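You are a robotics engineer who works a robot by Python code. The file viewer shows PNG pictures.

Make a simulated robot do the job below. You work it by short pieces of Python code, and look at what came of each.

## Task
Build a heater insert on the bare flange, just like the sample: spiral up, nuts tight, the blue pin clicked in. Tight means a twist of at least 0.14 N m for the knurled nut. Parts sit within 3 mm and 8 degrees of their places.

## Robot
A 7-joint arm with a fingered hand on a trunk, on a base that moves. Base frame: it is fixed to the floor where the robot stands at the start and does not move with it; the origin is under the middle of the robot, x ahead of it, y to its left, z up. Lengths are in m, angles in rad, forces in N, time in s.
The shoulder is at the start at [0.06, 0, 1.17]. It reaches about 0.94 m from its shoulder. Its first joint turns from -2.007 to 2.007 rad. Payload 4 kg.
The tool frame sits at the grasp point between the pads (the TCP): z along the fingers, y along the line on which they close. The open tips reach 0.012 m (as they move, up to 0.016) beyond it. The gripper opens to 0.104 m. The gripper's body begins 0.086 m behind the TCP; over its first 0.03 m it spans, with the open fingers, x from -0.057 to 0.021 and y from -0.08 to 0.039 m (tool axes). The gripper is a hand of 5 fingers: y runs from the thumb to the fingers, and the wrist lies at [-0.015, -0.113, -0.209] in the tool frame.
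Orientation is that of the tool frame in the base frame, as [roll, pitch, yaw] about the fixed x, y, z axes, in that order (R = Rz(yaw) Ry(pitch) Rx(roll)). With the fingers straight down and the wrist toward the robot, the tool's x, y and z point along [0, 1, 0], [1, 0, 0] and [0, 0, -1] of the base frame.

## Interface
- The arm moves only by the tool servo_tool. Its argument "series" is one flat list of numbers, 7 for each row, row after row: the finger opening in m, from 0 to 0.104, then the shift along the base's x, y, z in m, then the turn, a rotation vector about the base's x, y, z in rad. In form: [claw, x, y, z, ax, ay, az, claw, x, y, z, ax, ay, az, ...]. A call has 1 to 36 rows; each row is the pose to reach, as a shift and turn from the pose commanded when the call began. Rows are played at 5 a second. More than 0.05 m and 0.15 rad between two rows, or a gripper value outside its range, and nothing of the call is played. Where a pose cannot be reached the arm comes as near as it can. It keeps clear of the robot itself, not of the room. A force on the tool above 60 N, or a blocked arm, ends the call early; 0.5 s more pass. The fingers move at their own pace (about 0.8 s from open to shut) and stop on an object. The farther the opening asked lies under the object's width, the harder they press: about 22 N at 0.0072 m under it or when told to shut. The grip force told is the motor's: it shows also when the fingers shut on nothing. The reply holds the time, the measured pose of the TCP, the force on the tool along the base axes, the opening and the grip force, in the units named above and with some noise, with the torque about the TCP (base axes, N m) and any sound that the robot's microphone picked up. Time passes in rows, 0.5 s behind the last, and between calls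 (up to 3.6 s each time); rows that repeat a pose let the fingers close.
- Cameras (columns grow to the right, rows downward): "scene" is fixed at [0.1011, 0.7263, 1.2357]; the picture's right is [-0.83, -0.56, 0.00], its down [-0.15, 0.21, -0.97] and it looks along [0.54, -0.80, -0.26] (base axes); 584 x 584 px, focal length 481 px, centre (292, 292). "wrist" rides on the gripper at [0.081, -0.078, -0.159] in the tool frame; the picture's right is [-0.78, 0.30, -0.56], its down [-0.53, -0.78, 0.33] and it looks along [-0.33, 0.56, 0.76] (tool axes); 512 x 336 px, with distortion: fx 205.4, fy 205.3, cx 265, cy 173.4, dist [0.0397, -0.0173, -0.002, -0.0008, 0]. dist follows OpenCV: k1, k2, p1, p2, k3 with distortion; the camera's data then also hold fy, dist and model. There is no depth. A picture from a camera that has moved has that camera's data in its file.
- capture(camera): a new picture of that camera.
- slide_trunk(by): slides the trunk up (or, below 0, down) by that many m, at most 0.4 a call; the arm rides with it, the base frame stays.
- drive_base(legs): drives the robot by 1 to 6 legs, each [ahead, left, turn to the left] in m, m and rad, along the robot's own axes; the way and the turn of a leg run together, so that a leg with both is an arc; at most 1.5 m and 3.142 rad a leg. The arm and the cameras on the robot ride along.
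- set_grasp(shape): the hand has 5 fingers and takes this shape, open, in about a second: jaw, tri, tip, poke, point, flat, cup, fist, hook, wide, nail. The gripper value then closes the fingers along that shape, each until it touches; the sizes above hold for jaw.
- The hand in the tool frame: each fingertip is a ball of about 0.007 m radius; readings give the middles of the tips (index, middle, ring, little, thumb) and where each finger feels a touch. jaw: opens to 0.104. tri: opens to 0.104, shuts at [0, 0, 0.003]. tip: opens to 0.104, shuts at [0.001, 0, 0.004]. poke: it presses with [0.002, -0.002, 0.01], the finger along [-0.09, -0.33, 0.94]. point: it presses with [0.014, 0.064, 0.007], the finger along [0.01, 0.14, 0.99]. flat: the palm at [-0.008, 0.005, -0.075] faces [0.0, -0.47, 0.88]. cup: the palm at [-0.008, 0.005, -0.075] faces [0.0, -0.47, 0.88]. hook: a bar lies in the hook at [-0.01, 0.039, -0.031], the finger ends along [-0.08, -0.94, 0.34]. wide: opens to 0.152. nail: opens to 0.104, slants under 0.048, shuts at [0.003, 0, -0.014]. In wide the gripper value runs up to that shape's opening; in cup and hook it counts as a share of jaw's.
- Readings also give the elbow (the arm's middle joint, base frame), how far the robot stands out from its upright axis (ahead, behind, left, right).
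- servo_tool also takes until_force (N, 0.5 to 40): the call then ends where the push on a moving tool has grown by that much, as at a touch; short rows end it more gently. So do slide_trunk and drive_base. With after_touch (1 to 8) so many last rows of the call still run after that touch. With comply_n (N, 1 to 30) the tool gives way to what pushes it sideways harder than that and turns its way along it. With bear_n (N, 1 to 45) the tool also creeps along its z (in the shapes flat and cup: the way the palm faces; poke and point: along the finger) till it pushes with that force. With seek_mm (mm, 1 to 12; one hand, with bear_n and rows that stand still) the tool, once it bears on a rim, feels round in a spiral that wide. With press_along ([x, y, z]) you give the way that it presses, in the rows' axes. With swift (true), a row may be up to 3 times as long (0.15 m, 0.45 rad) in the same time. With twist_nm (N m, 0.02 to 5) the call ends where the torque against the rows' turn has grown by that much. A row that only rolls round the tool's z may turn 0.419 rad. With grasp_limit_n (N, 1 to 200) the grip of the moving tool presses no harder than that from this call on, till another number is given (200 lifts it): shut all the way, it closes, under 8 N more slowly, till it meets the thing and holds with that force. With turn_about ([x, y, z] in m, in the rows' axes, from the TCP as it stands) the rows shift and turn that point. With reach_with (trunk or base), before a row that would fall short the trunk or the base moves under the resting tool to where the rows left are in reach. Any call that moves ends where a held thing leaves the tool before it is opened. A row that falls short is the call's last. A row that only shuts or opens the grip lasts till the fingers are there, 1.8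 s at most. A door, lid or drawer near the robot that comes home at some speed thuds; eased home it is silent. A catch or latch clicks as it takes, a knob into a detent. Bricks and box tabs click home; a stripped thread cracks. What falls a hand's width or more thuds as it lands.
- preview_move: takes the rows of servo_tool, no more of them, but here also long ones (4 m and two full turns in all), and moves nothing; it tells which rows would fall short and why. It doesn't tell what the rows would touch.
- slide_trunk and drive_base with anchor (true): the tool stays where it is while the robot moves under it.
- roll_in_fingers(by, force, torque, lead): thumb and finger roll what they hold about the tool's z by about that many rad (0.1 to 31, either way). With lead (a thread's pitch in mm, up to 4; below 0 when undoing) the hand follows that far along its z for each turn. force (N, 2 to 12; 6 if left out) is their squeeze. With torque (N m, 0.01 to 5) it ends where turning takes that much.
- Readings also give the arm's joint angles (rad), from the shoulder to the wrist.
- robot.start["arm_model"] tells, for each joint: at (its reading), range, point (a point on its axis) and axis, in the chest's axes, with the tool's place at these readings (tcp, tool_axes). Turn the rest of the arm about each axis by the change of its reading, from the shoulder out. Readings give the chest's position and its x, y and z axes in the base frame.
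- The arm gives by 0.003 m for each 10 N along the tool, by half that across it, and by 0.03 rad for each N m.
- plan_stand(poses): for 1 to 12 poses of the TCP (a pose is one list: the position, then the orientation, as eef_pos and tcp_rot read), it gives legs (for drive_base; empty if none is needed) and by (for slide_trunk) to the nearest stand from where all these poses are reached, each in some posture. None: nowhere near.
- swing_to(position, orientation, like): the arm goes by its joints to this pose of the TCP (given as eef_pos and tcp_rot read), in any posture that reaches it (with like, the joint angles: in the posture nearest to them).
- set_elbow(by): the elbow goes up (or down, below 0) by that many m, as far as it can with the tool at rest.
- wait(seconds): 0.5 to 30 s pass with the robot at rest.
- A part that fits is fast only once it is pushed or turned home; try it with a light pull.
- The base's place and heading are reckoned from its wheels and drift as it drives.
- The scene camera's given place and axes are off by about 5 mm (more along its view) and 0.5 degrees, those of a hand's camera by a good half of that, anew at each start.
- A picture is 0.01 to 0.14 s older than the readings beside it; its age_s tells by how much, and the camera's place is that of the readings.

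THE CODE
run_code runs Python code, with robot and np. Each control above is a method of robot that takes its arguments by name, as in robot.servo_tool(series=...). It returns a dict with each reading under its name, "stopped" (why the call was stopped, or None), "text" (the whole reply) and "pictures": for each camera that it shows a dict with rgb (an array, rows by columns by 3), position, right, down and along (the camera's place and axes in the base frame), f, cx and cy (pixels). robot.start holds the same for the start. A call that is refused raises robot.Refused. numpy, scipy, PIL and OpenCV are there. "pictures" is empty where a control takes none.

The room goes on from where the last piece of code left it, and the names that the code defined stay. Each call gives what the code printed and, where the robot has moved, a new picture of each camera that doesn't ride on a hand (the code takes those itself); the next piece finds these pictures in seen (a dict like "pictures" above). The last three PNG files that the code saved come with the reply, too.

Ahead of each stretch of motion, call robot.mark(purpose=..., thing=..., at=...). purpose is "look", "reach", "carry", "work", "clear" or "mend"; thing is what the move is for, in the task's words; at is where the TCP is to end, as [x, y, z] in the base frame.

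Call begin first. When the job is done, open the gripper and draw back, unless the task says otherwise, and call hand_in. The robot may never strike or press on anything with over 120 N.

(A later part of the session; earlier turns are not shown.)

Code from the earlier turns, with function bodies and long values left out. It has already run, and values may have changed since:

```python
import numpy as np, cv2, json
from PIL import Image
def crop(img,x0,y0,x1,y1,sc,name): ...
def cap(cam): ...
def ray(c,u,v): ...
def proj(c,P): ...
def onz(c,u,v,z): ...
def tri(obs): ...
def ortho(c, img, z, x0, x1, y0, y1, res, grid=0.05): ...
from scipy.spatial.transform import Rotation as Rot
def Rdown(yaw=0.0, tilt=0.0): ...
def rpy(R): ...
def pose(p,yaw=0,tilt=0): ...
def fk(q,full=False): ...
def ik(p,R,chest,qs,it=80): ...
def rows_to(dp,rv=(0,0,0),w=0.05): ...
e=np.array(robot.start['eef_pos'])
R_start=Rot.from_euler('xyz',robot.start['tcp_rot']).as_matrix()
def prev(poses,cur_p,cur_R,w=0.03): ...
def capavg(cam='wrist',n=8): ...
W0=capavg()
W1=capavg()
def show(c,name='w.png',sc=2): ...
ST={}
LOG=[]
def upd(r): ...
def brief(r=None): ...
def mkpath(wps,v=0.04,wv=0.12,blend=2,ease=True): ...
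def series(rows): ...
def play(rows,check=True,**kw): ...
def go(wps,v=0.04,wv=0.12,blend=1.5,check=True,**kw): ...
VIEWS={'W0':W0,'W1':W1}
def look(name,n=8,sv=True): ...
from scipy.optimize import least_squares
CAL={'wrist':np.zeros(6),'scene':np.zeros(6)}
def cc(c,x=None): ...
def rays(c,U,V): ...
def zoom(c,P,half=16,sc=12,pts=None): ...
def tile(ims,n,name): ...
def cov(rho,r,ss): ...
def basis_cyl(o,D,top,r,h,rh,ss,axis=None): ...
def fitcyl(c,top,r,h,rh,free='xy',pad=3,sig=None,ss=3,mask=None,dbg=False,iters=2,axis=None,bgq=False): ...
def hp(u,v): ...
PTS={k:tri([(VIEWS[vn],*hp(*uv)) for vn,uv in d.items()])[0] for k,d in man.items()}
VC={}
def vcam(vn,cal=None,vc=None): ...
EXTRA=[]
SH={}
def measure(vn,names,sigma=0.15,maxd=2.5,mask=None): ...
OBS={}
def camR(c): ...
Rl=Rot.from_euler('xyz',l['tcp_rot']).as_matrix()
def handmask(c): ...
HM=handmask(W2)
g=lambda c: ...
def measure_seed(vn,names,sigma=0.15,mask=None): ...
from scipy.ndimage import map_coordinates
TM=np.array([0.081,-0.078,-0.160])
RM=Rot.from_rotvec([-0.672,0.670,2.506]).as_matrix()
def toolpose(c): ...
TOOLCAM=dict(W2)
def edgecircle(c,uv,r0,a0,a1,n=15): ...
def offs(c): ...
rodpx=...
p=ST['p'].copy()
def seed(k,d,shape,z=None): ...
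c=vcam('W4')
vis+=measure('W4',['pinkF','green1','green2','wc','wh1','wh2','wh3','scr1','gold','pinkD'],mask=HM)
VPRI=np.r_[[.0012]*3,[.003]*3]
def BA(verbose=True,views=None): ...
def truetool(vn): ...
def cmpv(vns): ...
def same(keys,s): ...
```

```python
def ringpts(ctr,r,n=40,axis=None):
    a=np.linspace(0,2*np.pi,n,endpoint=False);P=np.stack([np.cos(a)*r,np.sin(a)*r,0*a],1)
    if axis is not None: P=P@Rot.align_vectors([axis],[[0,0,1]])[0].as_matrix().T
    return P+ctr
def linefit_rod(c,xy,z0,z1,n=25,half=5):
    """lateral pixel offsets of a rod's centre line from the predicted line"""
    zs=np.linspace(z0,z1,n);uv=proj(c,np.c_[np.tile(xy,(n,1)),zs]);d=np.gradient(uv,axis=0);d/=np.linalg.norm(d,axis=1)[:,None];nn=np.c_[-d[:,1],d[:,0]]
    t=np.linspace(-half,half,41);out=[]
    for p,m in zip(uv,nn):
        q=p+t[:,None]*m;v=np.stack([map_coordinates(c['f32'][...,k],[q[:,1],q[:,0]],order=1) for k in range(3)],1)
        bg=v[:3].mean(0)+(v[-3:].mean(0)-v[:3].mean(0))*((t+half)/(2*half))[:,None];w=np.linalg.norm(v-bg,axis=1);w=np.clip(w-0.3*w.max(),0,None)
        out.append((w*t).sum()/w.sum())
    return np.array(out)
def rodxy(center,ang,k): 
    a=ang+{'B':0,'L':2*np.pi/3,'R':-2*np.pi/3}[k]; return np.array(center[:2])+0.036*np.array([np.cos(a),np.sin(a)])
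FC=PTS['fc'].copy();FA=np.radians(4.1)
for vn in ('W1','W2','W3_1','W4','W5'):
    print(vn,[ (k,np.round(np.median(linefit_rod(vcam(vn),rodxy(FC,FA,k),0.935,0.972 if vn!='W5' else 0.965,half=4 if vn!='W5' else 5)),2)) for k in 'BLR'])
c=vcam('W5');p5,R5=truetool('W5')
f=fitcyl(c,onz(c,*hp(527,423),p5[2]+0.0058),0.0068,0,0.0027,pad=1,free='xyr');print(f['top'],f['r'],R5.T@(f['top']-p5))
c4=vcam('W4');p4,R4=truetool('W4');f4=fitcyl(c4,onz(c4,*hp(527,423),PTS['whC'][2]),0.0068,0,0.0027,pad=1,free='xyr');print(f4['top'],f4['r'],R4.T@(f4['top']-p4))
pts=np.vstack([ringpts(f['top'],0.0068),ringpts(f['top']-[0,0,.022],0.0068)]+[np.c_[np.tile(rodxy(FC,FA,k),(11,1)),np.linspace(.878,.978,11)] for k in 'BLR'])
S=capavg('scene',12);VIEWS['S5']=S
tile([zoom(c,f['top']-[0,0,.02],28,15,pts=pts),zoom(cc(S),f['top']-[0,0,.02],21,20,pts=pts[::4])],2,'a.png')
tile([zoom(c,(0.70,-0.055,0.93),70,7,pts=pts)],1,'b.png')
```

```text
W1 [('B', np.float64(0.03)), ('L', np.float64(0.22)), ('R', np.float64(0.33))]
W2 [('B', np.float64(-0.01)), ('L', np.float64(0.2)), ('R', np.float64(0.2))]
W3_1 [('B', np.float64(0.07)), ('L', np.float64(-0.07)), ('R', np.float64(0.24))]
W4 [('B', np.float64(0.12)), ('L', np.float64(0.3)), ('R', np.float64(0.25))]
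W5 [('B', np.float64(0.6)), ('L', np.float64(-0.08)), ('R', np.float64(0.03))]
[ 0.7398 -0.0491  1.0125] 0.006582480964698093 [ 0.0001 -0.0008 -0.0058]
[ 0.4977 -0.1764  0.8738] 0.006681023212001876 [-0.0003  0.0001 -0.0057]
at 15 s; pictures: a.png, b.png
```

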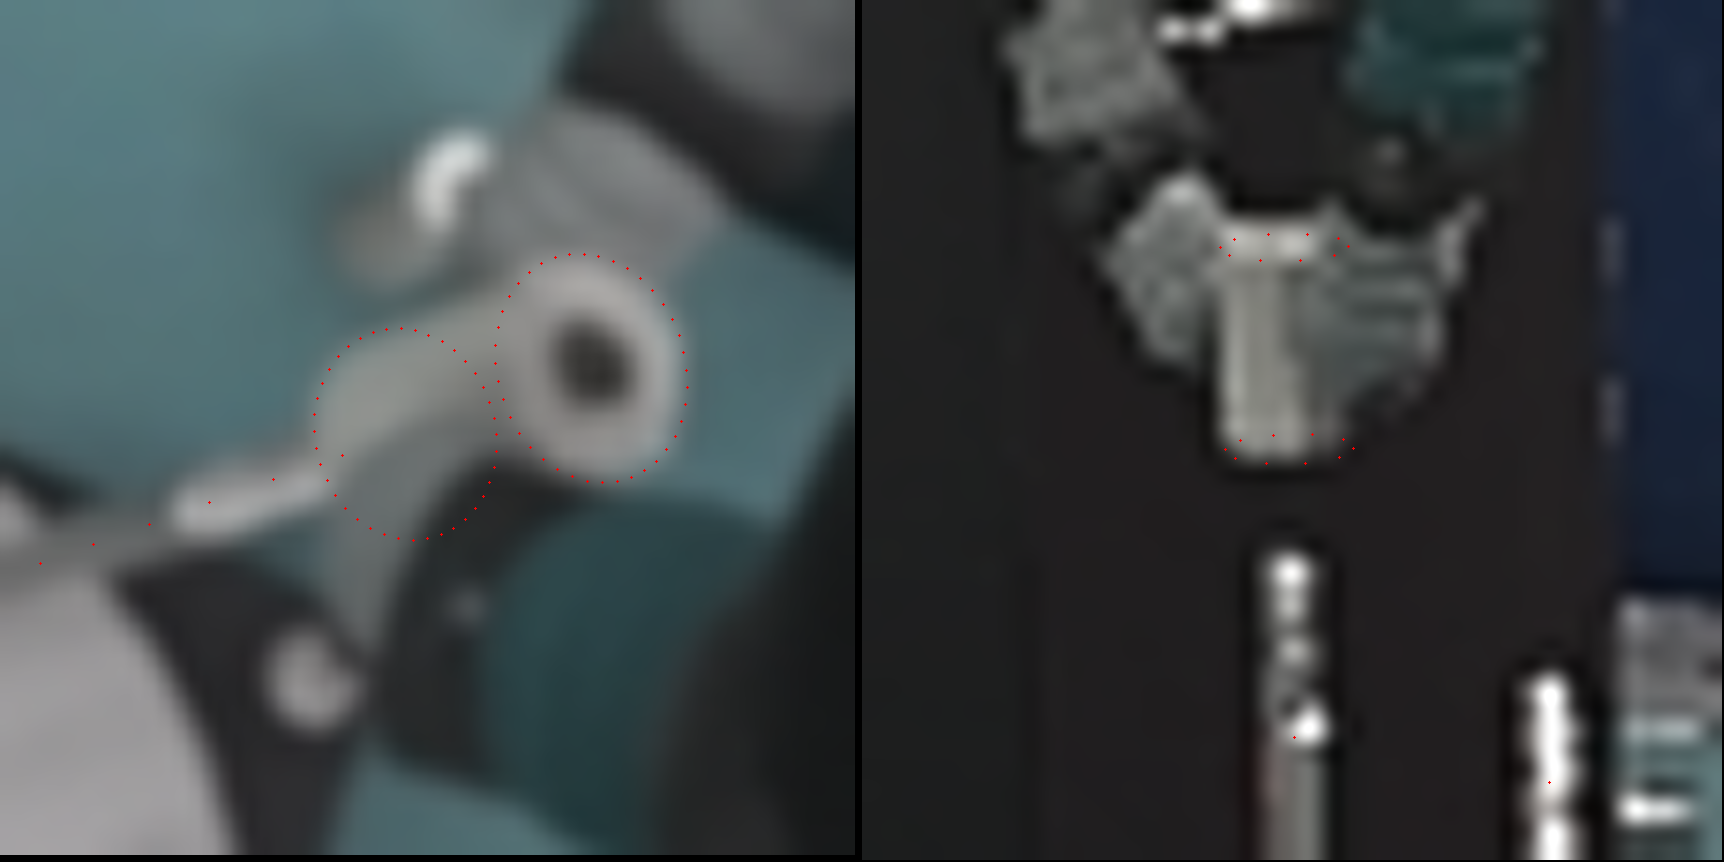

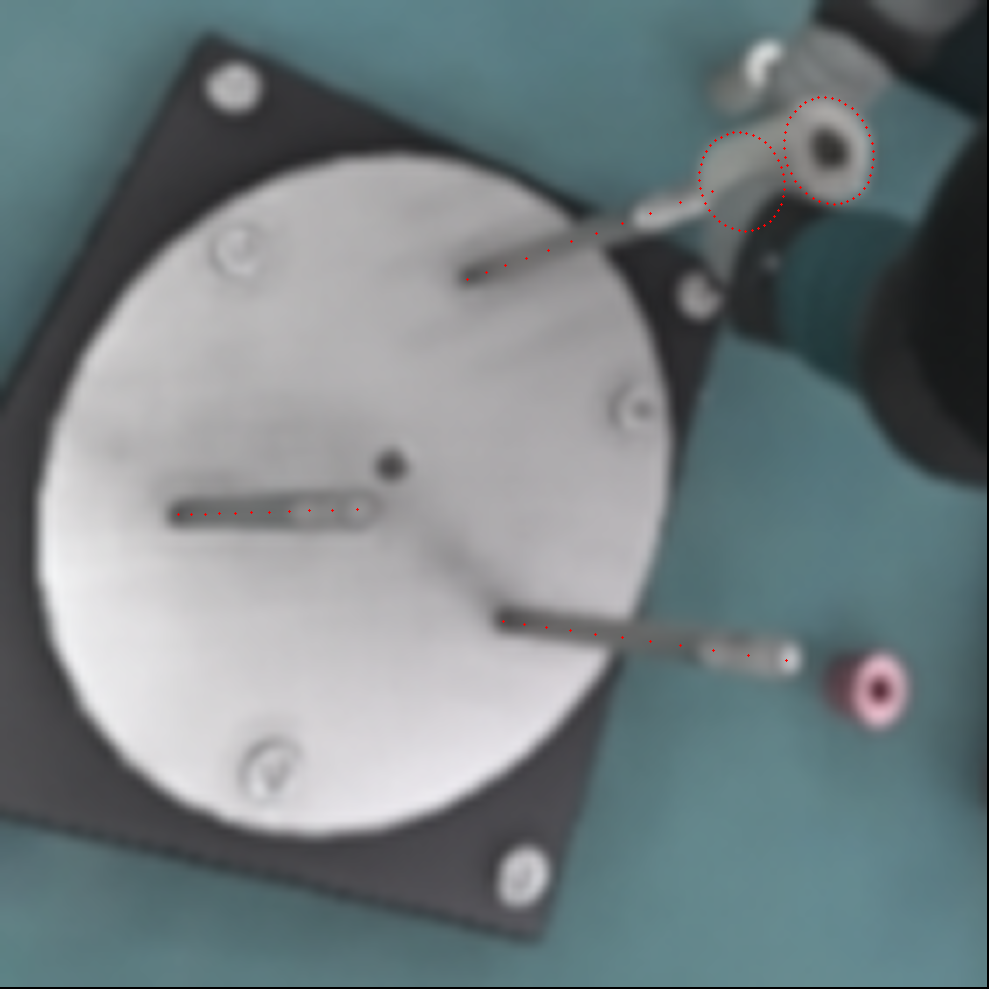

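```python
RODTOP=0.9795
def thread(dxy,zbot,zend,until=2.5,R=None,slow=0.0015,nslow=5,gap=0.002):
    """zbot: present height of the part's underside; zend: its height at the end"""
    p=ST['p'].copy();R=ST['R'] if R is None else R;w=ST['w'];d=np.r_[dxy,0.]
    z=[];h=zbot-(RODTOP+gap)
    n=max(2,int(np.ceil(h/0.005)));z+=list(np.linspace(0,-h,n+1)[1:])
    for i in range(nslow): z.append(z[-1]-slow)
    rem=zbot+z[-1]-zend;n=max(1,int(np.ceil(rem/0.005)));z+=list(z[-1]-np.linspace(0,rem,n+1)[1:])
    r=play([(p+d+[0,0,zz],R,w) for zz in z],until_force=until)
    print('went',(ST['p']-p-d)*1e3,'planned',z[-1]*1e3,'underside at %.4f'%(zbot+ST['p'][2]-p[2]))
    return r
dxy=rodxy(FC,FA,'B')-f['top'][:2];print(dxy)
thread(dxy,f['top'][2]-0.022,0.924)
c=look('W6',sv=False);S=capavg('scene',6)
tile([zoom(cc(c),c['tp'],28,15),zoom(cc(S),c['tp'],30,14)],2,'a.png')
```

```text
[ 0.0017 -0.0016]
t 19.4 p [0.7426, -0.0518, 0.9405] yaw 0.008 z [ 0.0046  0.002  -1.    ] F [1.9, -0.2, 1.3] T [-0.01, 0.02, 0.02] w 0.0069 g 10.2 stop None ['touch: [[0.0013, 0.0059, 0.0033], [-0.0025, 0.0019, -0.0344], -, -, [0.0003, -0.0066, 0.0026]]', "joints allow a turn about the tool's z of: [0.175, -3.142]"]
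went [ -0.3829  -1.8763 -67.1   ] planned -66.506058444538 underside at 0.9234
at 19 s; pictures: scene, a.png
```

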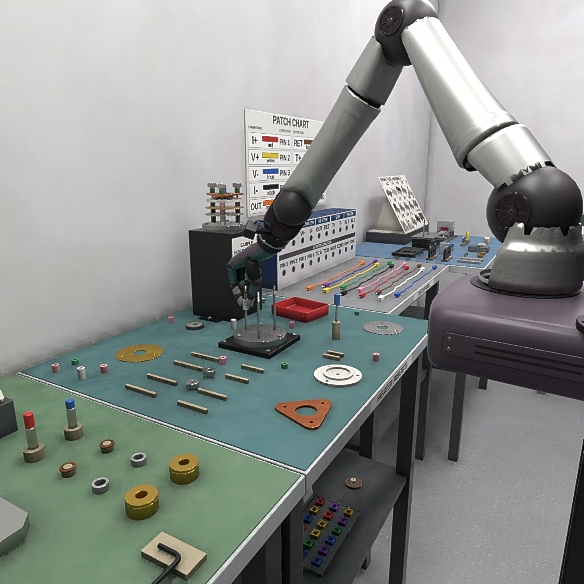

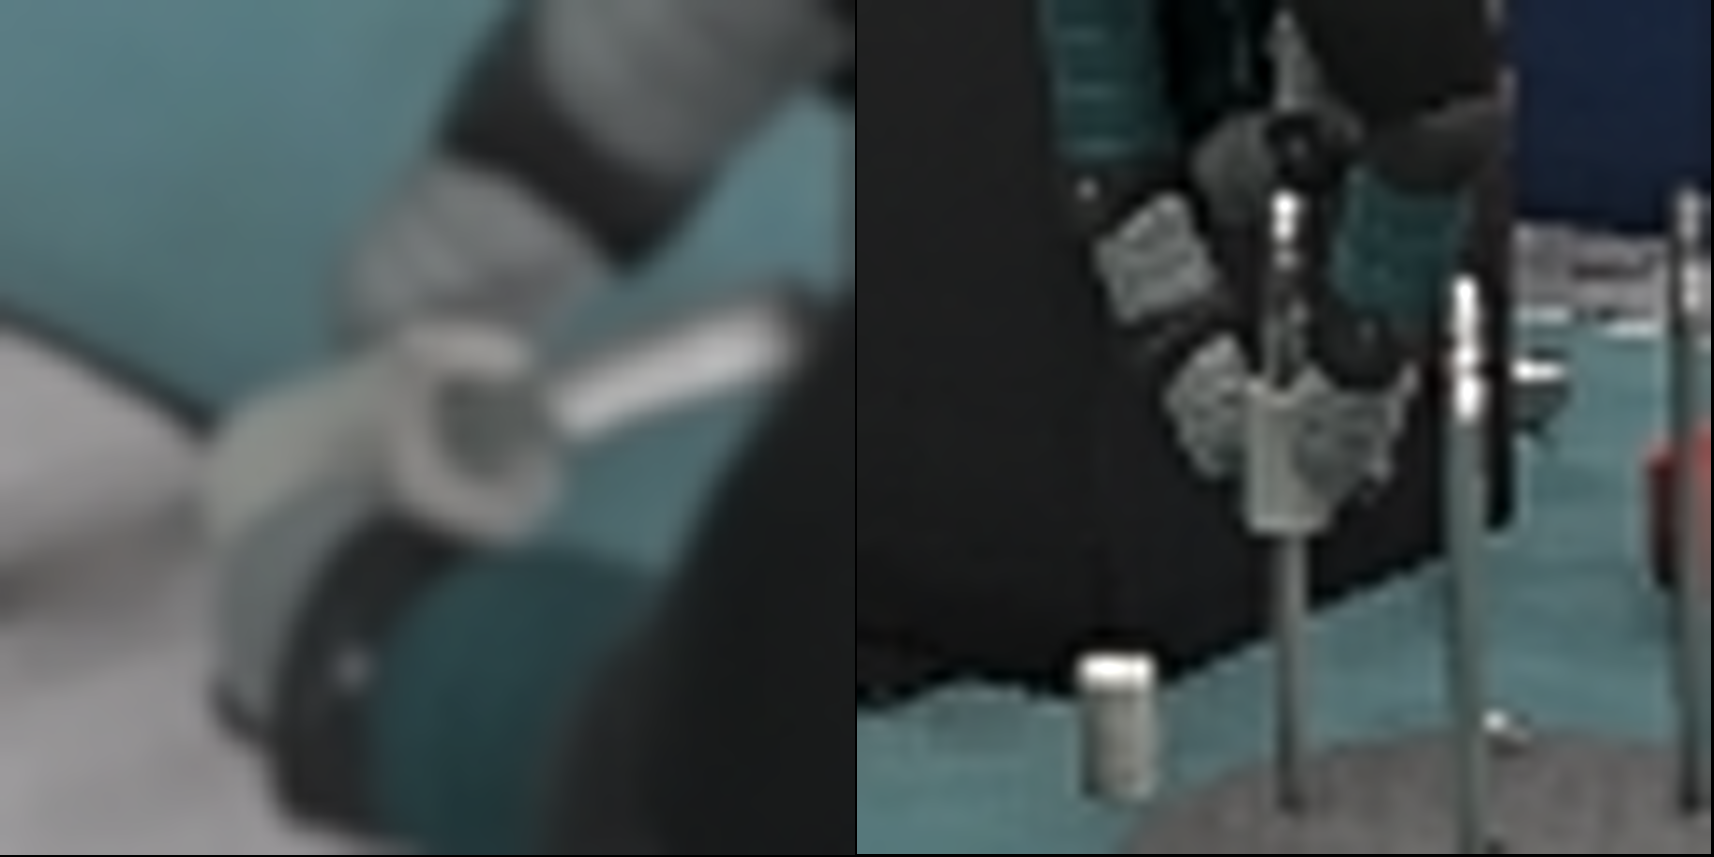

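```python
def mR(l): return Rot.from_euler('xyz',l['tcp_rot']).as_matrix()
print([(l['time_s'],l['eef_pos']) for l in LOG])
cR=Rdown(0)
for Rt,l in [(Rdown(0),LOG[0]),(Rdown(.75),LOG[1]),(Rdown(.75),LOG[4]),(Rdown(0),LOG[5])]:
    cR=Rt@mR(l).T@cR; print(Rot.from_matrix(cR@Rt.T).as_rotvec()*1e3)
for vn,Rt in (('W2',Rdown(0)),('W3_1',Rdown(.75)),('W4',Rdown(.75)),('W5',Rdown(0))): print(vn,Rot.from_matrix(truetool(vn)[1]@Rt.T).as_rotvec()*1e3)
def pnp(vn,names=None,mask=None,verbose=True,maxd=4.0):
    """localise a view on the map"""
    c=VIEWS[vn];mask=HM if mask is None else mask
    if 'cp' in c:   # start from the commanded pose
        p2,R2=toolpose(c);Rv=c['cR']@R2.T;x=np.r_[np.zeros(3),Rot.from_matrix(Rv).as_rotvec()];x[:3]=c['cp']-(c['tp']+Rv@(p2-c['tp']));prior=0.5*x
    else: prior=np.zeros(6)
    VC[vn]=prior.copy()
    names=[k for k in (names or MAP) if k in SH]
    for rep in range(2):
        c_=vcam(vn);obs=[]
        for k in names:
            d=(PTS[k]-c_['position']);uv0=proj(c_,PTS[k])[0]
            if d@c_['along']<0.3*np.linalg.norm(d) or not(5<uv0[0]<507 and 5<uv0[1]<331) or not mask[int(uv0[1]),int(uv0[0])]: continue
            try: f=fitcyl(c_,PTS[k],*SH[k],pad=2 if SH[k][1]==0 and SH[k][2]==0 else 3,mask=mask,iters=1 if rep else 2)
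            except Exception: f=None
            if f is not None and np.linalg.norm(f['uv']-uv0)<(maxd if rep==0 else 1.0): obs.append((k,f['uv'],0.1+0.008*f['rms']))
        if len(obs)<3: print('few features',len(obs)); return obs
        P=np.array([PTS[o[0]] for o in obs]);U=np.array([o[1] for o in obs]);s_=np.array([o[2] for o in obs])[:,None]
        s=least_squares(lambda x:np.r_[((proj(vcam(vn,None,{vn:x}),P)-U)/s_).ravel(),(x-prior)/VPRI],VC[vn],x_scale=1e-3,loss='cauchy',f_scale=2)
        VC[vn]=s.x
    n=np.linalg.norm(proj(vcam(vn),P)-U,axis=1)
    for o,x in zip(obs,n):
        if x<0.5: OBS[(o[0],vn)]=(o[1],max(0.15,o[2]))
    p,R=truetool(vn)
    if verbose: print(vn,'n',len(obs),'med %.2f'%np.median(n),'bad',[o[0] for o,x in zip(obs,n) if x>0.5],'true',p,'-read',((p-c['tp'])*1e3).round(1),*(('-cmd',((p-c['cp'])*1e3).round(1),(Rot.from_matrix(R@c['cR'].T).as_rotvec()*1e3).round(1)) if 'cp' in c else ()))
    return obs
MAP=[k for k in SH if k not in ('whC',)]
pnp('W6');print(Rot.from_matrix(truetool('W6')[1]@Rdown(0).T).as_rotvec()*1e3)
ZT=0.852
print('box bottom',[onz(vcam('W2'),*hp(*uv),ZT) for uv in [(529,156),(608,220)]],[onz(vcam('S0'),*hp(*uv),ZT) for uv in [(462,641),(387,626)]])
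print('box top',tri([(vcam('S0'),*hp(378,460)),(vcam('W5'),*hp(753,163))]),tri([(vcam('S0'),*hp(464,471)),(vcam('W5'),*hp(765,297))]))
Image.fromarray(ortho(vcam('W5'),VIEWS['W5']['rgb'],ZT,0.6,1.1,-0.25,0.35,0.0006)).save('a.png')
```

```text
[(2.6, [0.3941, -0.3133, 1.1613]), (5.5, [0.4997, -0.1702, 0.9848]), (7.5, [0.495, -0.1695, 0.9011]), (8.0, [0.495, -0.1695, 0.9013]), (8.5, [0.495, -0.1694, 0.9013]), (11.5, [0.4971, -0.1769, 0.8677]), (14.6, [0.7413, -0.0483, 1.0076]), (19.4, [0.7426, -0.0518, 0.9405])]
[-0.9994  1.5931  0.7971]
[-2.1459 -0.6313  1.5921]
[ 1.6616 -4.7288  2.3828]
[-1.0041 -1.0009  2.1786]
W2 [-0.248  -0.4834 -0.8864]
W3_1 [-1.2417  3.0808 -1.6319]
W4 [ 3.1325 -3.1842 -1.9913]
W5 [ 1.4618 -3.6305  6.9439]
W6 n 7 med 0.21 bad [] true [ 0.7427 -0.051   0.9408] -read [0.1 0.8 0.3]
[ 3.1514 -4.1066  6.1714]
box bottom [array([ 0.8568, -0.1329,  0.852 ]), array([ 0.8674, -0.2572,  0.852 ])] [array([ 0.864 , -0.1399,  0.852 ]), array([ 0.9866, -0.1323,  0.852 ])]
box top (array([ 0.9721, -0.1188,  1.072 ]), [0.00046813168690365434, 0.0004681316869038062]) (array([ 0.8518, -0.136 ,  1.0682]), [0.0030519748347339957, 0.003051974834733923])
at 19 s; pictures: a.png
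```

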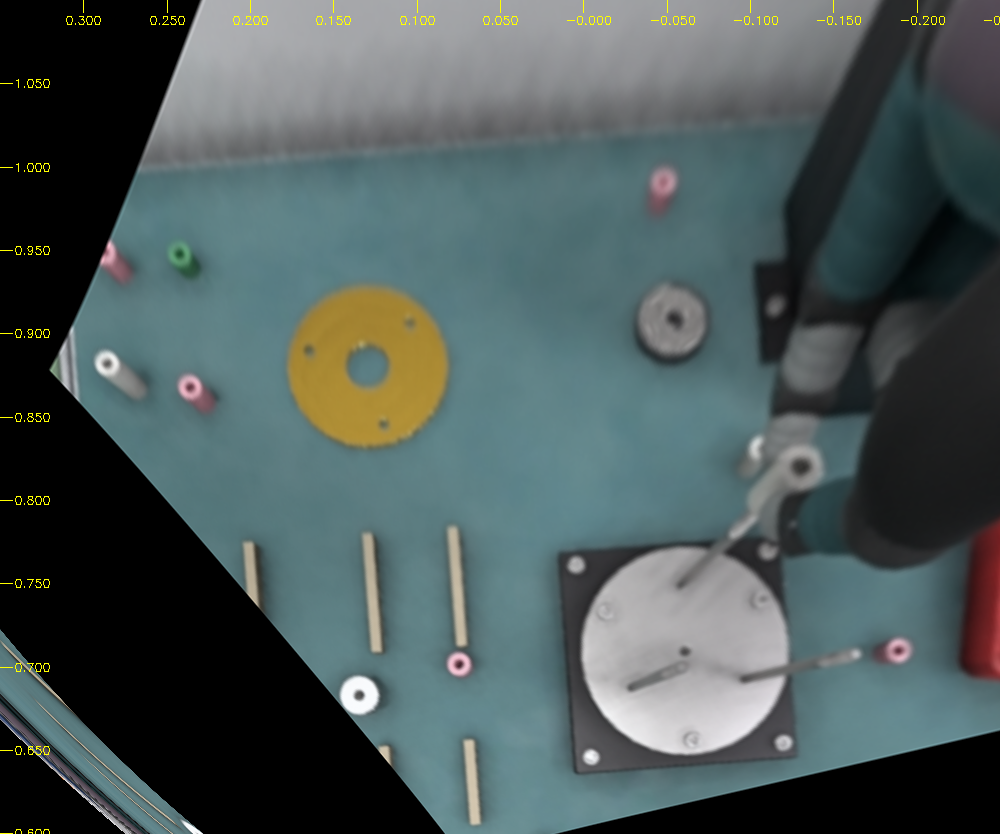

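```python
print(ST['r']['joint angles'])
# from here on ST['p'], ST['R'] are the commanded pose; the readings go to ST['mp'], ST['mR']
ST['mp']=ST['p'].copy();ST['mR']=ST['R'].copy()
ST['p']=np.array([0.7427,-0.0509,0.9405]); ST['R']=Rot.from_rotvec([0.0,-0.001,0.002]).as_matrix()@Rdown(0)
def upd(r,sync=False):
    ST['r']=r; ST['mp']=np.array(r['eef_pos']); ST['mR']=Rot.from_euler('xyz',r['tcp_rot']).as_matrix()
    if sync: ST['p']=ST['mp'].copy();ST['R']=ST['mR'].copy()
    LOG.append({k:v for k,v in r.items() if k!='pictures'}); return r
def play(rows,check=True,**kw):
    s=series(rows)
    if check:
        t=robot.preview_move(series=s)['text']
        if not t.startswith('every row'): raise RuntimeError(t)
    r=robot.servo_tool(series=s,**kw); upd(r); ST['w']=rows[-1][2]
    if r['stopped'] or any(k in kw for k in ('bear_n','comply_n','seek_mm')): ST['p']=ST['mp'].copy(); ST['R']=ST['mR'].copy() if ('comply_n' in kw or 'twist_nm' in kw or np.linalg.norm(Rot.from_matrix(rows[-1][1]@ST['mR'].T).as_rotvec())>0.02) else rows[-1][1]
    else: ST['p']=np.array(rows[-1][0],float);ST['R']=rows[-1][1]
    brief(r); print('   read-cmd',((ST['mp']-ST['p'])*1e3).round(1),'q',r['joint angles'],'chest z',r['chest position'][2]); return r
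def look(name,n=8,sv=True):
    c=capavg('wrist',n); c['tp']=ST['mp'].copy(); c['tR']=ST['mR'].copy(); c['cp']=ST['p'].copy(); c['cR']=ST['R'].copy(); c['tips']=ST['r']['fingertips']; VIEWS[name]=c
    if sv: show(c,'w.png')
    return c
def pv(rows): print(len(rows),robot.preview_move(series=series(rows))['text'])
p=ST['p'];wb=PTS['whB']
for yw in (-1.8,-2.0):
    pv(mkpath([(p+[0,0,0.004],None,0.028),(p+[0,0,0.065],None,0.03,0.03),((0.78,-0.05,1.02),Rdown(yw*0.8),0.03),((wb[0]-0.005,wb[1]+0.005,1.0),Rdown(yw),0.03),((wb[0],wb[1],0.868),Rdown(yw),0.03)],wv=0.14,blend=1.5))
```

```text
[0.323, 0.73, 0.216, 1.794, 0.887, -0.017, -1.105]
21 every row is in reach
fingertips at the last pose, as now bent (base frame): [[0.818, -0.107, 0.864], [0.812, -0.093, 0.926], [0.796, -0.087, 0.934], [0.785, -0.083, 0.938], [0.822, -0.086, 0.865]]
22 every row is in reach
fingertips at the last pose, as now bent (base frame): [[0.816, -0.107, 0.864], [0.813, -0.092, 0.926], [0.799, -0.082, 0.934], [0.788, -0.076, 0.938], [0.824, -0.087, 0.865]]
at 19 s; pictures: scene
```

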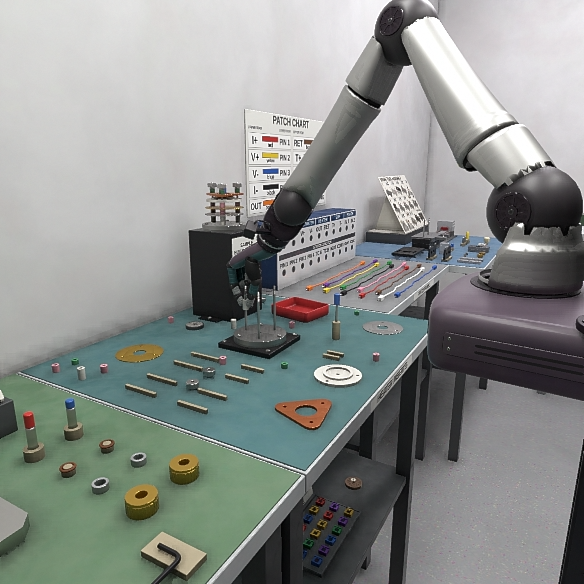

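```python
robot.mark(purpose='clear',thing='white spacer',at=list(map(float,p+[0,0,0.06])))
play([(p+[0,0,0.002],ST['R'],0.026),(p+[0,0,0.010],ST['R'],0.030),(p+[0,0,0.030],ST['R'],0.030),(p+[0,0,0.055],ST['R'],0.030)])
robot.mark(purpose='reach',thing='white spacer',at=[float(wb[0]),float(wb[1]),0.869])
yw=-1.95
go([(p+[0.005,0,0.07],Rdown(-0.15),0.03),((0.785,-0.06,1.015),Rdown(yw*0.9),0.03),((wb[0]-0.003,wb[1]+0.003,0.99),Rdown(yw),0.03),((wb[0],wb[1],0.90),Rdown(yw),0.03,0.03),((wb[0],wb[1],0.90),None,None)],wv=0.14)
c=look('W7');pnp('W7')
```

```text
t 20.8 p [0.7434, -0.0504, 0.9962] yaw 0.008 z [ 0.0026  0.002  -1.    ] F [0.4, -0.3, -1.4] T [0.0, 0.0, 0.0] w 0.0301 g 0.0 stop None ["joints allow a turn about the tool's z of: [3.316, -3.142]"]
   read-cmd [0.7 0.5 0.7] q [0.054, 0.597, -0.124, 1.791, 0.965, 0.19, -1.045] chest z 1.1694
t 25.1 p [0.8202, -0.0957, 0.8997] yaw -1.950 z [-0.0017 -0.0043 -1.    ] F [0.5, 0.8, 0.1] T [-0.01, 0.02, -0.05] w 0.0294 g 0.1 stop None ["joints allow a turn about the tool's z of: [0.349, -3.665]"]
   read-cmd [ 0.8  1.6 -0.3] q [-0.389, 1.581, -1.347, 0.747, 0.759, 1.461, 1.695] chest z 1.1691
W7 n 5 med 0.15 bad ['scr1'] true [ 0.8166 -0.0952  0.9   ] -read [-3.6  0.5  0.3] -cmd [-2.7  2.2 -0. ] [-9.4 -5.7 -0.6]
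at 25 s; pictures: scene, w.png
```

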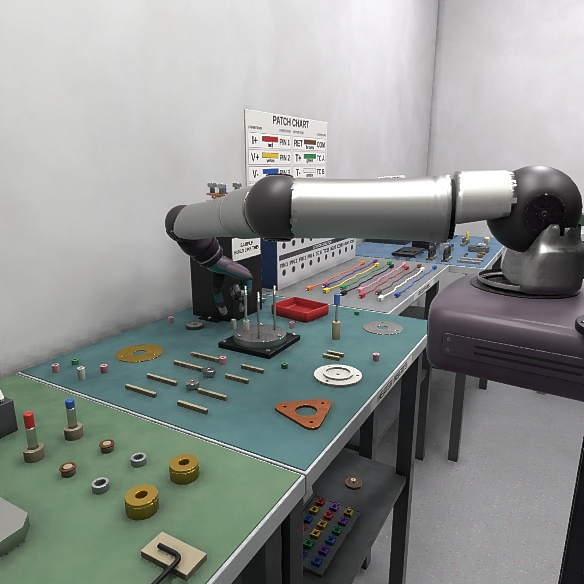

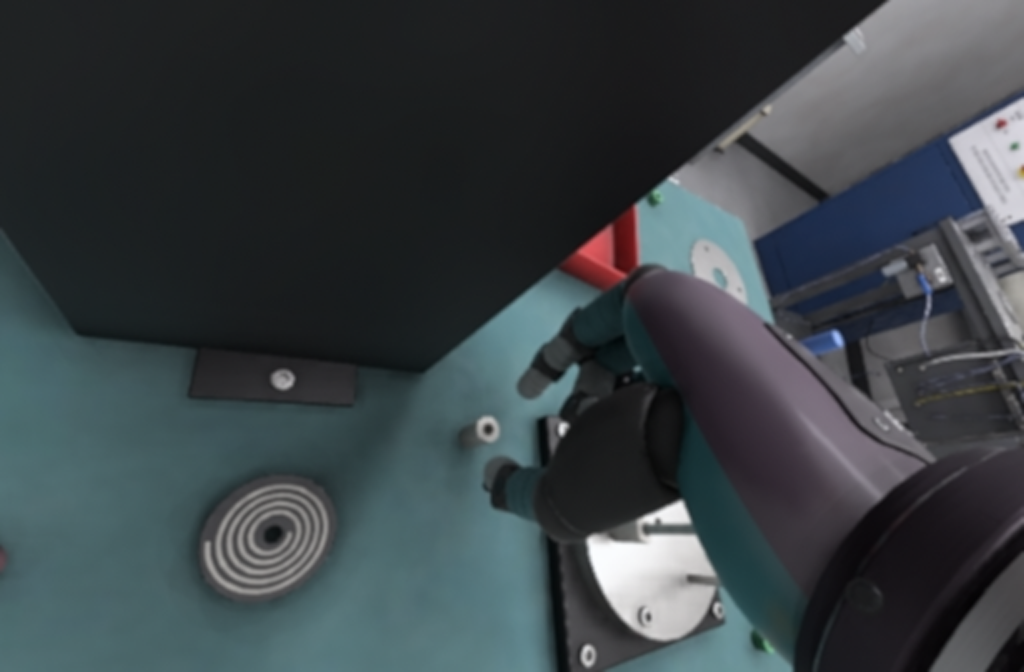

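```python
def rebase(vn):
    """use the mean of commanded pose, reading and camera data as the view's nominal pose"""
    c=VIEWS[vn]
    if c.get('rebased'): return
    old=vcam(vn) if vn in VC else None
    p2,R2=toolpose(c);ps=[p2,c['tp']];Rs=[R2,c['tR']]
    if 'cp' in c: ps.append(c['cp']);Rs.append(c['cR'])
    p=np.mean(ps,0);R=Rot.from_matrix(np.array(Rs)).mean().as_matrix();Rc=R@RM
    c['position']=p+R@TM;c['right'],c['down'],c['along']=Rc.T;c['rebased']=True
    VC[vn]=np.zeros(6)
    if old is not None:
        new=vcam(vn);Rv=camR(old)@camR(new).T
        VC[vn]=np.r_[old['position']-(c['tp']+Rv@(new['position']-c['tp'])),Rot.from_matrix(Rv).as_rotvec()]
for vn,cp,cR_ in [('W2',(0.499,-0.170,0.985),Rdown(0)),('W3_1',(0.4949,-0.1690,0.9002),Rdown(.75)),('W4',(0.4968,-0.1761,0.8673),Rdown(.75)),('W5',(0.7410,-0.0492,1.0066),Rdown(0)),('W6',(0.7427,-0.0508,0.9401),Rdown(0))]:
    VIEWS[vn]['cp']=np.array(cp);VIEWS[vn]['cR']=cR_
for vn in ('W1','W2','W3_1','W4','W5','W6','W7'): rebase(vn)
VPRI=np.r_[[.0008]*3,[.003]*3]
seed('scr3',dict(W5=(357,405),W7=(588,655),W2=(380,94)),SH['scr1'])
seed('scr4',dict(W5=(490,465),W2=(487,175)),SH['scr1'])
seed('tab',dict(W5=(545,334),W7=(282,379),W2=(533,115)),SH['scr1'])
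vis=[]
for vn,ks in (('W5',['scr3','scr4','tab']),('W2',['scr3','scr4','tab']),('W7',['scr3','tab'])): vis+=measure_seed(vn,ks,0.25)
for k,uv in dict(whB=(488,429),heater=(272,534),green2=(658,198),scr1=(719,610)).items(): OBS[(k,'W7')]=(np.array(hp(*uv)),0.6)
for k in ('pin','steel','green1'): OBS.pop((k,'W7'),None)
vis+=measure_seed('W7',['whB','heater','green2','scr1'],0.2)
f=fitcyl(vcam('W7'),PTS['heater'],*SH['heater'],free='xyrhH');print('heater',f['top'],f['r'],f['h'],f['H'])
tile(vis,4,'a.png')
BA();cmpv(['W1','W2','W3_1','W4','W5','W6','W7'])
MAP+=['scr3','scr4','tab']
print({k:PTS[k] for k in ('whB','fc','heater','pinkF','steel')})
```

```text
heater [ 0.9023 -0.0511  0.8595] 0.01932190642106503 0.007444590487091684 0.004224452930082306
wrist [ 2.0436  0.8197  6.6349 -2.4371 -0.5144  2.3206] +- [0.5587 0.5522 1.166  1.5909 1.5149 1.812 ]
scene [1.0704 5.0881 4.9699 0.7321 5.912  0.9334]
S0 22 med 0.15 [('green2', 1.27)] [0. 0. 0. 0. 0. 0.]
W0 18 med 0.09 [] [ 0.1 -1.1  0.1 -0.1 -0.4 -0.2]
W1 19 med 0.07 [('scr2', 0.57)] [ 0.   0.1  0.6 -0.6  1.  -0.2]
W2 19 med 0.08 [] [-0.   0.1 -0.  -0.3  0.1 -0.8]
W3_1 18 med 0.12 [] [ 0.5 -0.3 -0.1 -0.  -0.4 -1. ]
W5 16 med 0.07 [] [-0.  -0.5 -0.5  1.6  0.5  1.8]
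W4 12 med 0.11 [('scr1', 0.63)] [-0.5  0.3 -0.1  0.4 -1.1 -1.4]
W6 7 med 0.13 [] [ 0.4  0.5 -0.   1.5 -0.2  0.8]
W7 6 med 0.14 [] [-0.4  0.1  0.1  0.9  0.4  0.2]
W1 true-reading [ 0.1 -0.3  0.7] [-1.   1.3 -0.5]  true-camdata [0.  0.1 0.6] [-0.6  1.  -0.2]
W2 true-reading [-0.5  0.4  0.5] [-1.  -0.8  0. ]  true-camdata [-0.   0.1 -0. ] [-0.3  0.1 -0.8]
W3_1 true-reading [ 0.6  0.  -0.6] [ 1.9 -1.2 -1. ]  true-camdata [ 0.5 -0.3 -0.1] [-0.  -0.4 -1. ]
W4 true-reading [-0.1  0.1  0.2] [ 0.6 -0.1 -2.3]  true-camdata [-0.5  0.3 -0.1] [ 0.4 -1.1 -1.4]
W5 true-reading [-0.3 -0.9 -1.2] [ 1.4  0.7 -1.8]  true-camdata [-0.  -0.5 -0.5] [1.6 0.5 1.8]
W6 true-reading [ 0.3  1.  -0. ] [ 0.3  1.4 -2.6]  true-camdata [ 0.4  0.5 -0. ] [ 1.5 -0.2  0.8]
W7 true-reading [-1.  -0.3  0.5] [ 2.2 -0.4  0.2]  true-camdata [-0.4  0.1  0.1] [0.9 0.4 0.2]
{'whB': array([ 0.8204, -0.0985,  0.8717]), 'fc': array([ 0.7068, -0.0542,  0.8759]), 'heater': array([ 0.903 , -0.0529,  0.8574]), 'pinkF': array([ 0.4599, -0.1105,  0.8639]), 'steel': array([ 0.5277, -0.2995,  0.8524])}
at 25 s; pictures: a.png
```

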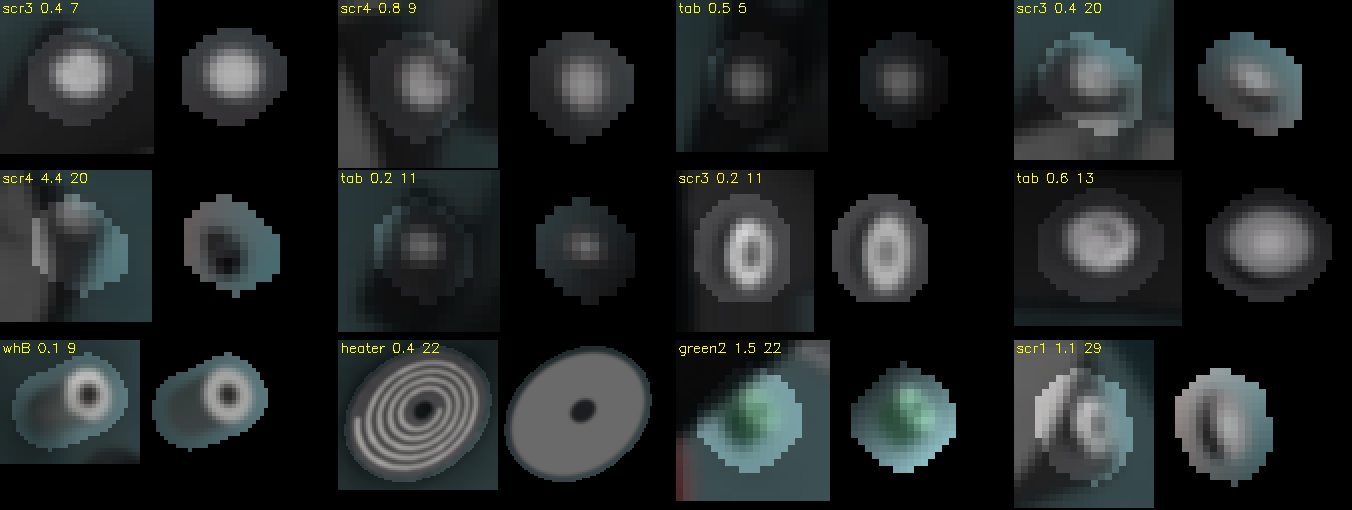

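```python
for k in list(OBS):
    if k[0]=='scr4': del OBS[k]
MAP.remove('scr4')
ZT=0.850
def refit_flange():
    global FC,FA,RODTOP
    vs=[v for v in ('W1','W2','W3_1','W4','W5')]
    x=np.r_[PTS['fc'][:2],FA]
    for it in range(3):
        A=[];b=[]
        for vn in vs:
            c=vcam(vn)
            for k in 'BLR':
                if vn=='W5' and k=='B': z0,z1=0.885,0.915
                elif vn=='W5': z0,z1=0.90,0.95
                else: z0,z1=0.935,0.972
                o=np.median(linefit_rod(c,rodxy(x,x[2],k),z0,z1,half=4 if vn!='W5' else 5));zm=(z0+z1)/2
                uv=proj(c,[np.r_[rodxy(x,x[2],k),zm-.005],np.r_[rodxy(x,x[2],k),zm+.005]]);d=uv[1]-uv[0];d/=np.linalg.norm(d);nn=np.array([-d[1],d[0]])
                J=[]
                for j in range(3):
                    y=x.copy();y[j]+=1e-4;J.append((proj(c,np.r_[rodxy(y,y[2],k),zm])[0]-proj(c,np.r_[rodxy(x,x[2],k),zm])[0])@nn/1e-4)
                A.append(J);b.append(o)
        dx=np.linalg.lstsq(np.array(A),np.array(b),rcond=None)[0];x+=dx
    print('flange',x[:2],np.degrees(x[2]),'res',np.round(b,2),'fc',PTS['fc']);FC=np.r_[(x[:2]+PTS['fc'][:2])/2,PTS['fc'][2]];FA=x[2]
refit_flange();RODTOP=0.977
def grip(xy,z,R,wopen=0.030,lim=10):
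    t=np.r_[xy,z];rows=mkpath([(t+[0,0,0.018],R,wopen,0.02),(t,R,wopen,0.015)],blend=1)+[(t,R,0.0)]
    return play(rows,grasp_limit_n=lim)
c=vcam('W7');f=fitcyl(c,PTS['whB'],*SH['whB']);pt,Rt=truetool('W7');print(f['top'],pt,ST['p'])
grip(f['top'][:2]+0.5*(ST['p']-pt)[:2],0.867,ST['R']);MAP.remove('whB')
assert ST['r']['gripper_width']>0.004 and ST['r']['grasp_force']>5
INH=dict(h=0.022,ztop=0.872-0.867)
rl=rodxy(FC,FA,'L')
robot.mark(purpose='carry',thing='white spacer',at=[float(rl[0]),float(rl[1]),0.948])
p=ST['p'].copy()
go([(p+[0,0,0.03],None,None,0.02),(p+[-0.005,0.005,0.12],None,None),((0.78,-0.06,1.018),Rdown(-1.7),None),((rl[0]+0.005,rl[1],1.015),Rdown(-0.7),None),((rl[0],rl[1],1.005),Rdown(-0.7),None,0.02),((rl[0],rl[1],1.005),None,None)],wv=0.14)
c=look('W8');rebase('W8');pnp('W8')
```

```text
flange [ 0.7071 -0.0544] 4.2609632720816135 res [-0.04  0.04  0.12 -0.02 -0.03  0.06  0.01 -0.35  0.03  0.06  0.05  0.08  0.02 -0.06  0.01] fc [ 0.7068 -0.0542  0.8759]
[ 0.8205 -0.0987  0.8717] [ 0.8192 -0.096   0.9002] [ 0.8194 -0.0973  0.9   ]
t 27.4 p [0.8203, -0.0982, 0.8666] yaw -1.950 z [-0.0017 -0.0043 -1.    ] F [-0.5, 0.7, -0.3] T [-0.01, 0.03, -0.01] w 0.009 g 10.1 stop None ['touch: [[0.001, 0.0043, 0.0035], -, -, -, [0.0001, -0.0075, 0.0028]]', "joints allow a turn about the tool's z of: [0.349, -3.665]"]
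   read-cmd [-0.2  1.2 -0.4] q [-0.365, 1.63, -1.321, 0.705, 0.763, 1.431, 1.733] chest z 1.169
t 31.6 p [0.6877, -0.0246, 1.0054] yaw -0.702 z [-0.0037 -0.0034 -1.    ] F [-0.4, 0.2, -0.1] T [0.02, 0.02, 0.01] w 0.0083 g 10.0 stop None ['touch: [[0.0007, 0.0033, 0.0044], -, -, -, [-0.0007, -0.0078, 0.0031]]', "joints allow a turn about the tool's z of: [2.793, -4.189]"]
   read-cmd [ 1.  -0.1  0.4] q [-0.941, 0.846, -1.131, 1.93, 0.798, 0.368, 0.176] chest z 1.17
W8 n 10 med 0.13 bad ['steel', 'tab'] true [ 0.6865 -0.0243  1.0041] -read [-1.2  0.3 -1.3] -cmd [-0.2  0.2 -0.9] [-3.6  1.6 -2.8]
at 32 s; pictures: scene, w.png
```

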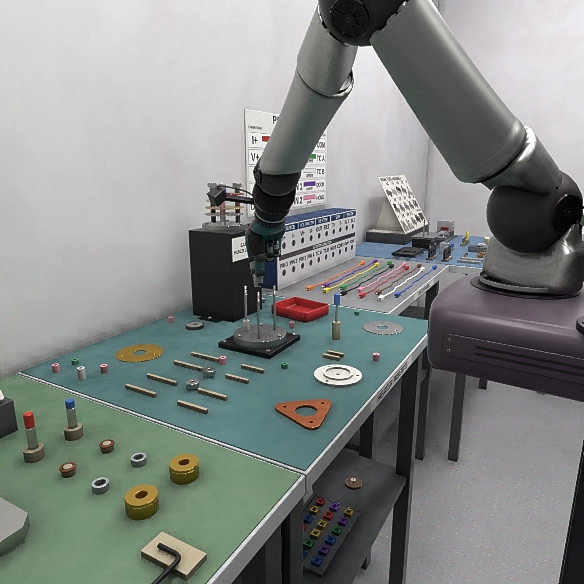

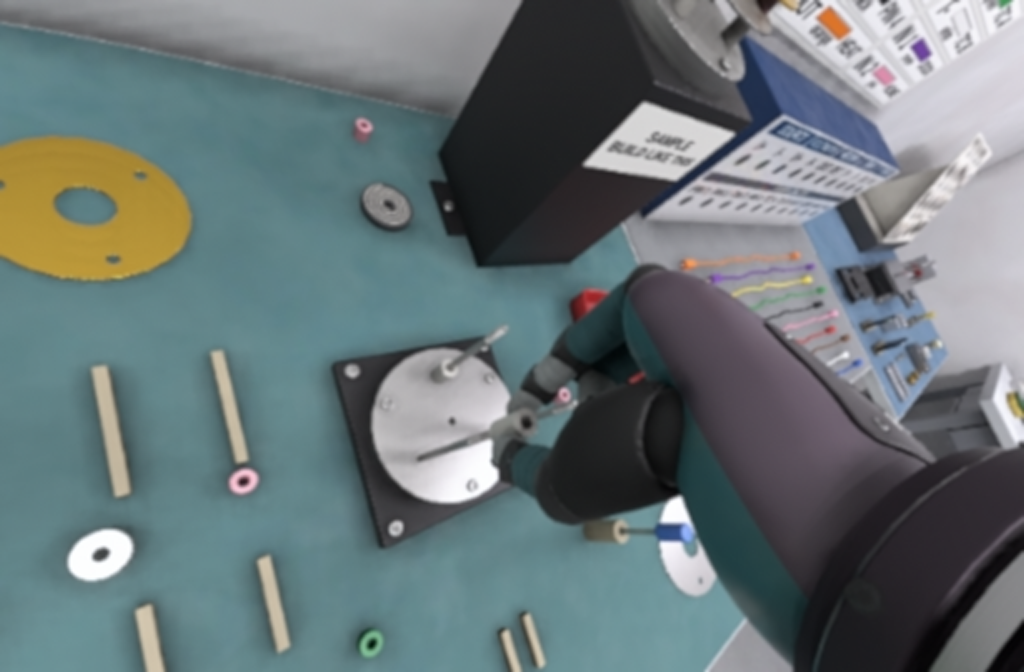

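```python
def inhand(vn,rod,name='a.png',r0=0.0067,rh=0.0027,scene=True):
    c=vcam(vn);pt,Rt=truetool(vn);tips=np.array(c['tips']);mid=(tips[0]+tips[4])/2
    g0=pt+Rt@np.array([mid[0],mid[1],-INH['ztop']])
    best=None
    for d in ([0,0],[.0012,0],[-.0012,0],[0,.0012],[0,-.0012]):
        f=fitcyl(c,g0+np.r_[d,0],r0,0,rh,pad=1)
        if f is not None and np.linalg.norm(f['top']-g0)<0.004 and (best is None or f['rms']<best['rms']): best=f
    f=best;top=f['top'];xy=rodxy(FC,FA,rod)
    print('in hand (tool mm)',(Rt.T@(top-pt)*1e3).round(1),'tips mid',(mid*1e3).round(1),'rms %.1f'%f['rms'],'to rod',((xy-top[:2])*1e3).round(1),'underside %.4f'%(top[2]-INH['h']))
    pts=np.vstack([ringpts(top,r0),ringpts(top,rh,12),ringpts(top-[0,0,INH['h']],r0),np.c_[np.tile(xy,(11,1)),np.linspace(.927,.977,11)]])
    ims=[zoom(c,top-[0,0,.015],24,12,pts=pts)]
    if scene: ims.append(zoom(cc(capavg('scene',6)),top-[0,0,.015],17,17,pts=pts[::3]))
    tile(ims,2,name)
    return xy-top[:2],top[2]-INH['h']
dxy,zb=inhand('W8','L')
```

```text
in hand (tool mm) [-0.2 -0.3 -5. ] tips mid [-0.2 -1.9  2.9] rms 13.6 to rod [ 0.6 -0.3] underside 0.9871
at 32 s; pictures: a.png
```

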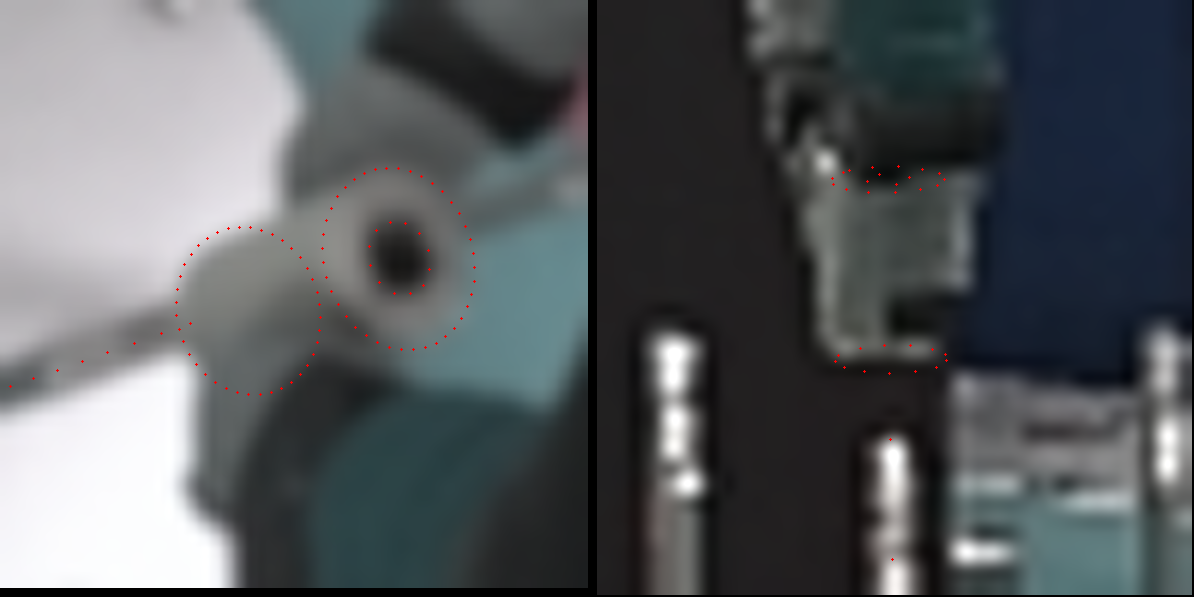

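```python
def cr(vn,u0=232,v0=180,u1=285,v1=245,sc=11,gam=0.7):
    I=VIEWS[vn]['f32'][v0:v1,u0:u1];I=(255*(I/255)**gam).clip(0,255).astype(np.uint8)
    o=cv2.resize(I,None,fx=sc,fy=sc,interpolation=cv2.INTER_CUBIC)
    for u in range(0,u1-u0,5):
        for v in range(0,v1-v0,5): cv2.circle(o,(int((u+.5)*sc),int((v+.5)*sc)),1,(255,0,0),-1)
    return o
tile([cr('W4'),cr('W5'),cr('W8')],3,'a.png')
```

```text
at 32 s; pictures: a.png
```

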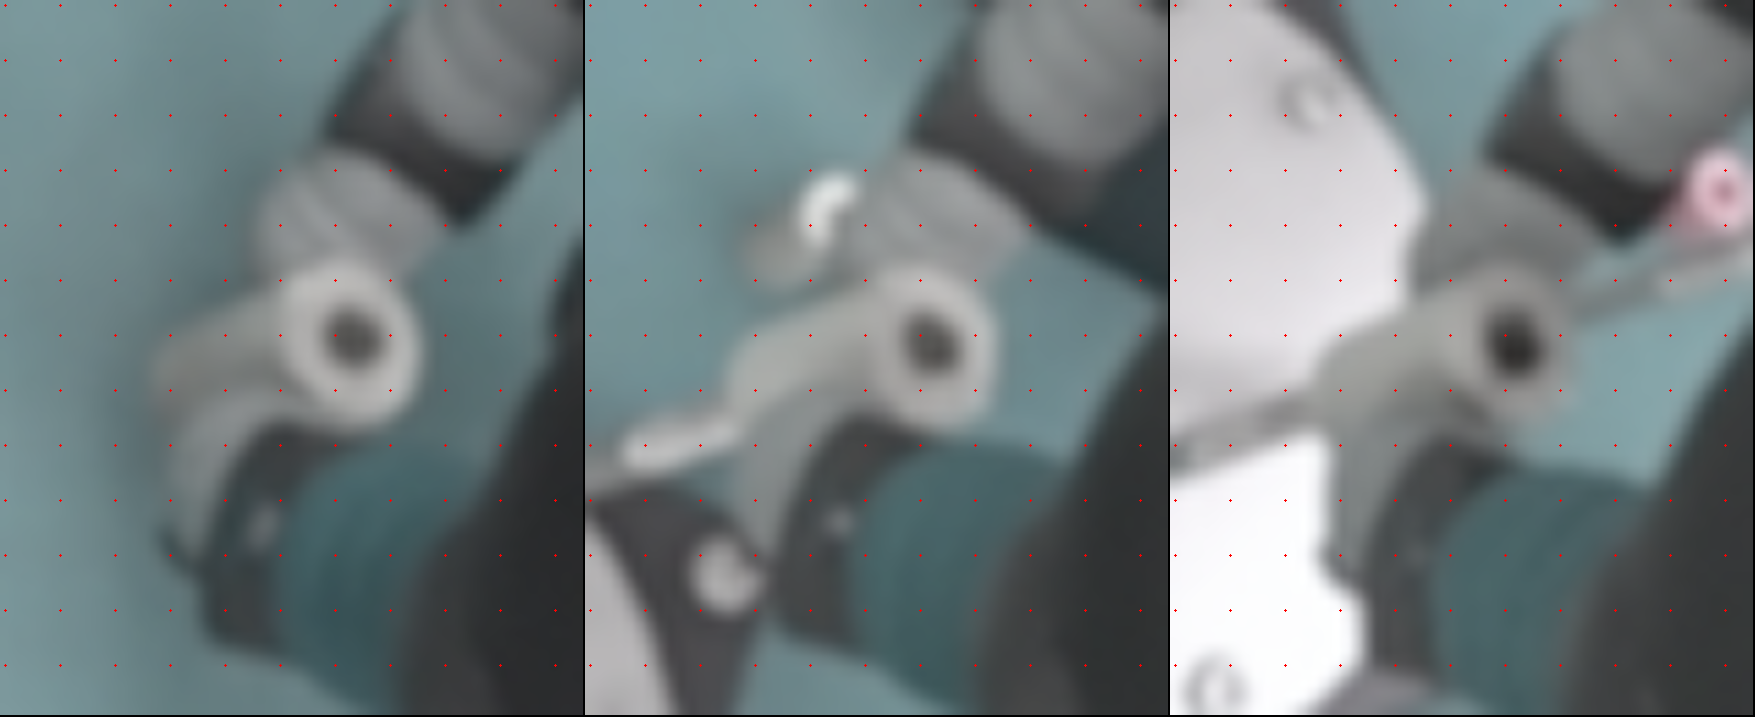

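```python
thread(dxy+0.0008*ST['R'][:2,1],zb,0.931)
c=look('W9',sv=False);S=capavg('scene',6)
tile([zoom(cc(c),c['tp'],28,12),zoom(cc(S),c['tp'],30,11)],2,'a.png')
```

```text
t 33.9 p [0.6866, -0.0252, 0.9896] yaw -0.702 z [-0.0037 -0.0034 -1.    ] F [-0.2, 0.2, -0.9] T [0.0, -0.03, -0.01] w 0.0086 g 10.1 stop stopped in row 9: the force on the tool changed by as much as was asked; the commanded pose now lies on the row's line, as far along as the tool got ['touch: [[0.0014, 0.0045, 0.004], -, -, -, [0.0013, -0.0084, 0.0036]]', "joints allow a turn about the tool's z of: [2.793, -4.189]", "stopped in row 9: the force on the tool changed by as much as was asked; the commanded pose now lies on the row's line, as far along as the tool got"]
   read-cmd [0. 0. 0.] q [-0.908, 0.857, -1.08, 1.934, 0.815, 0.328, 0.168] chest z 1.17
went [ -1.3304   0.168  -15.4   ] planned -56.06165398070311 underside at 0.9717
at 34 s; pictures: scene, a.png
```

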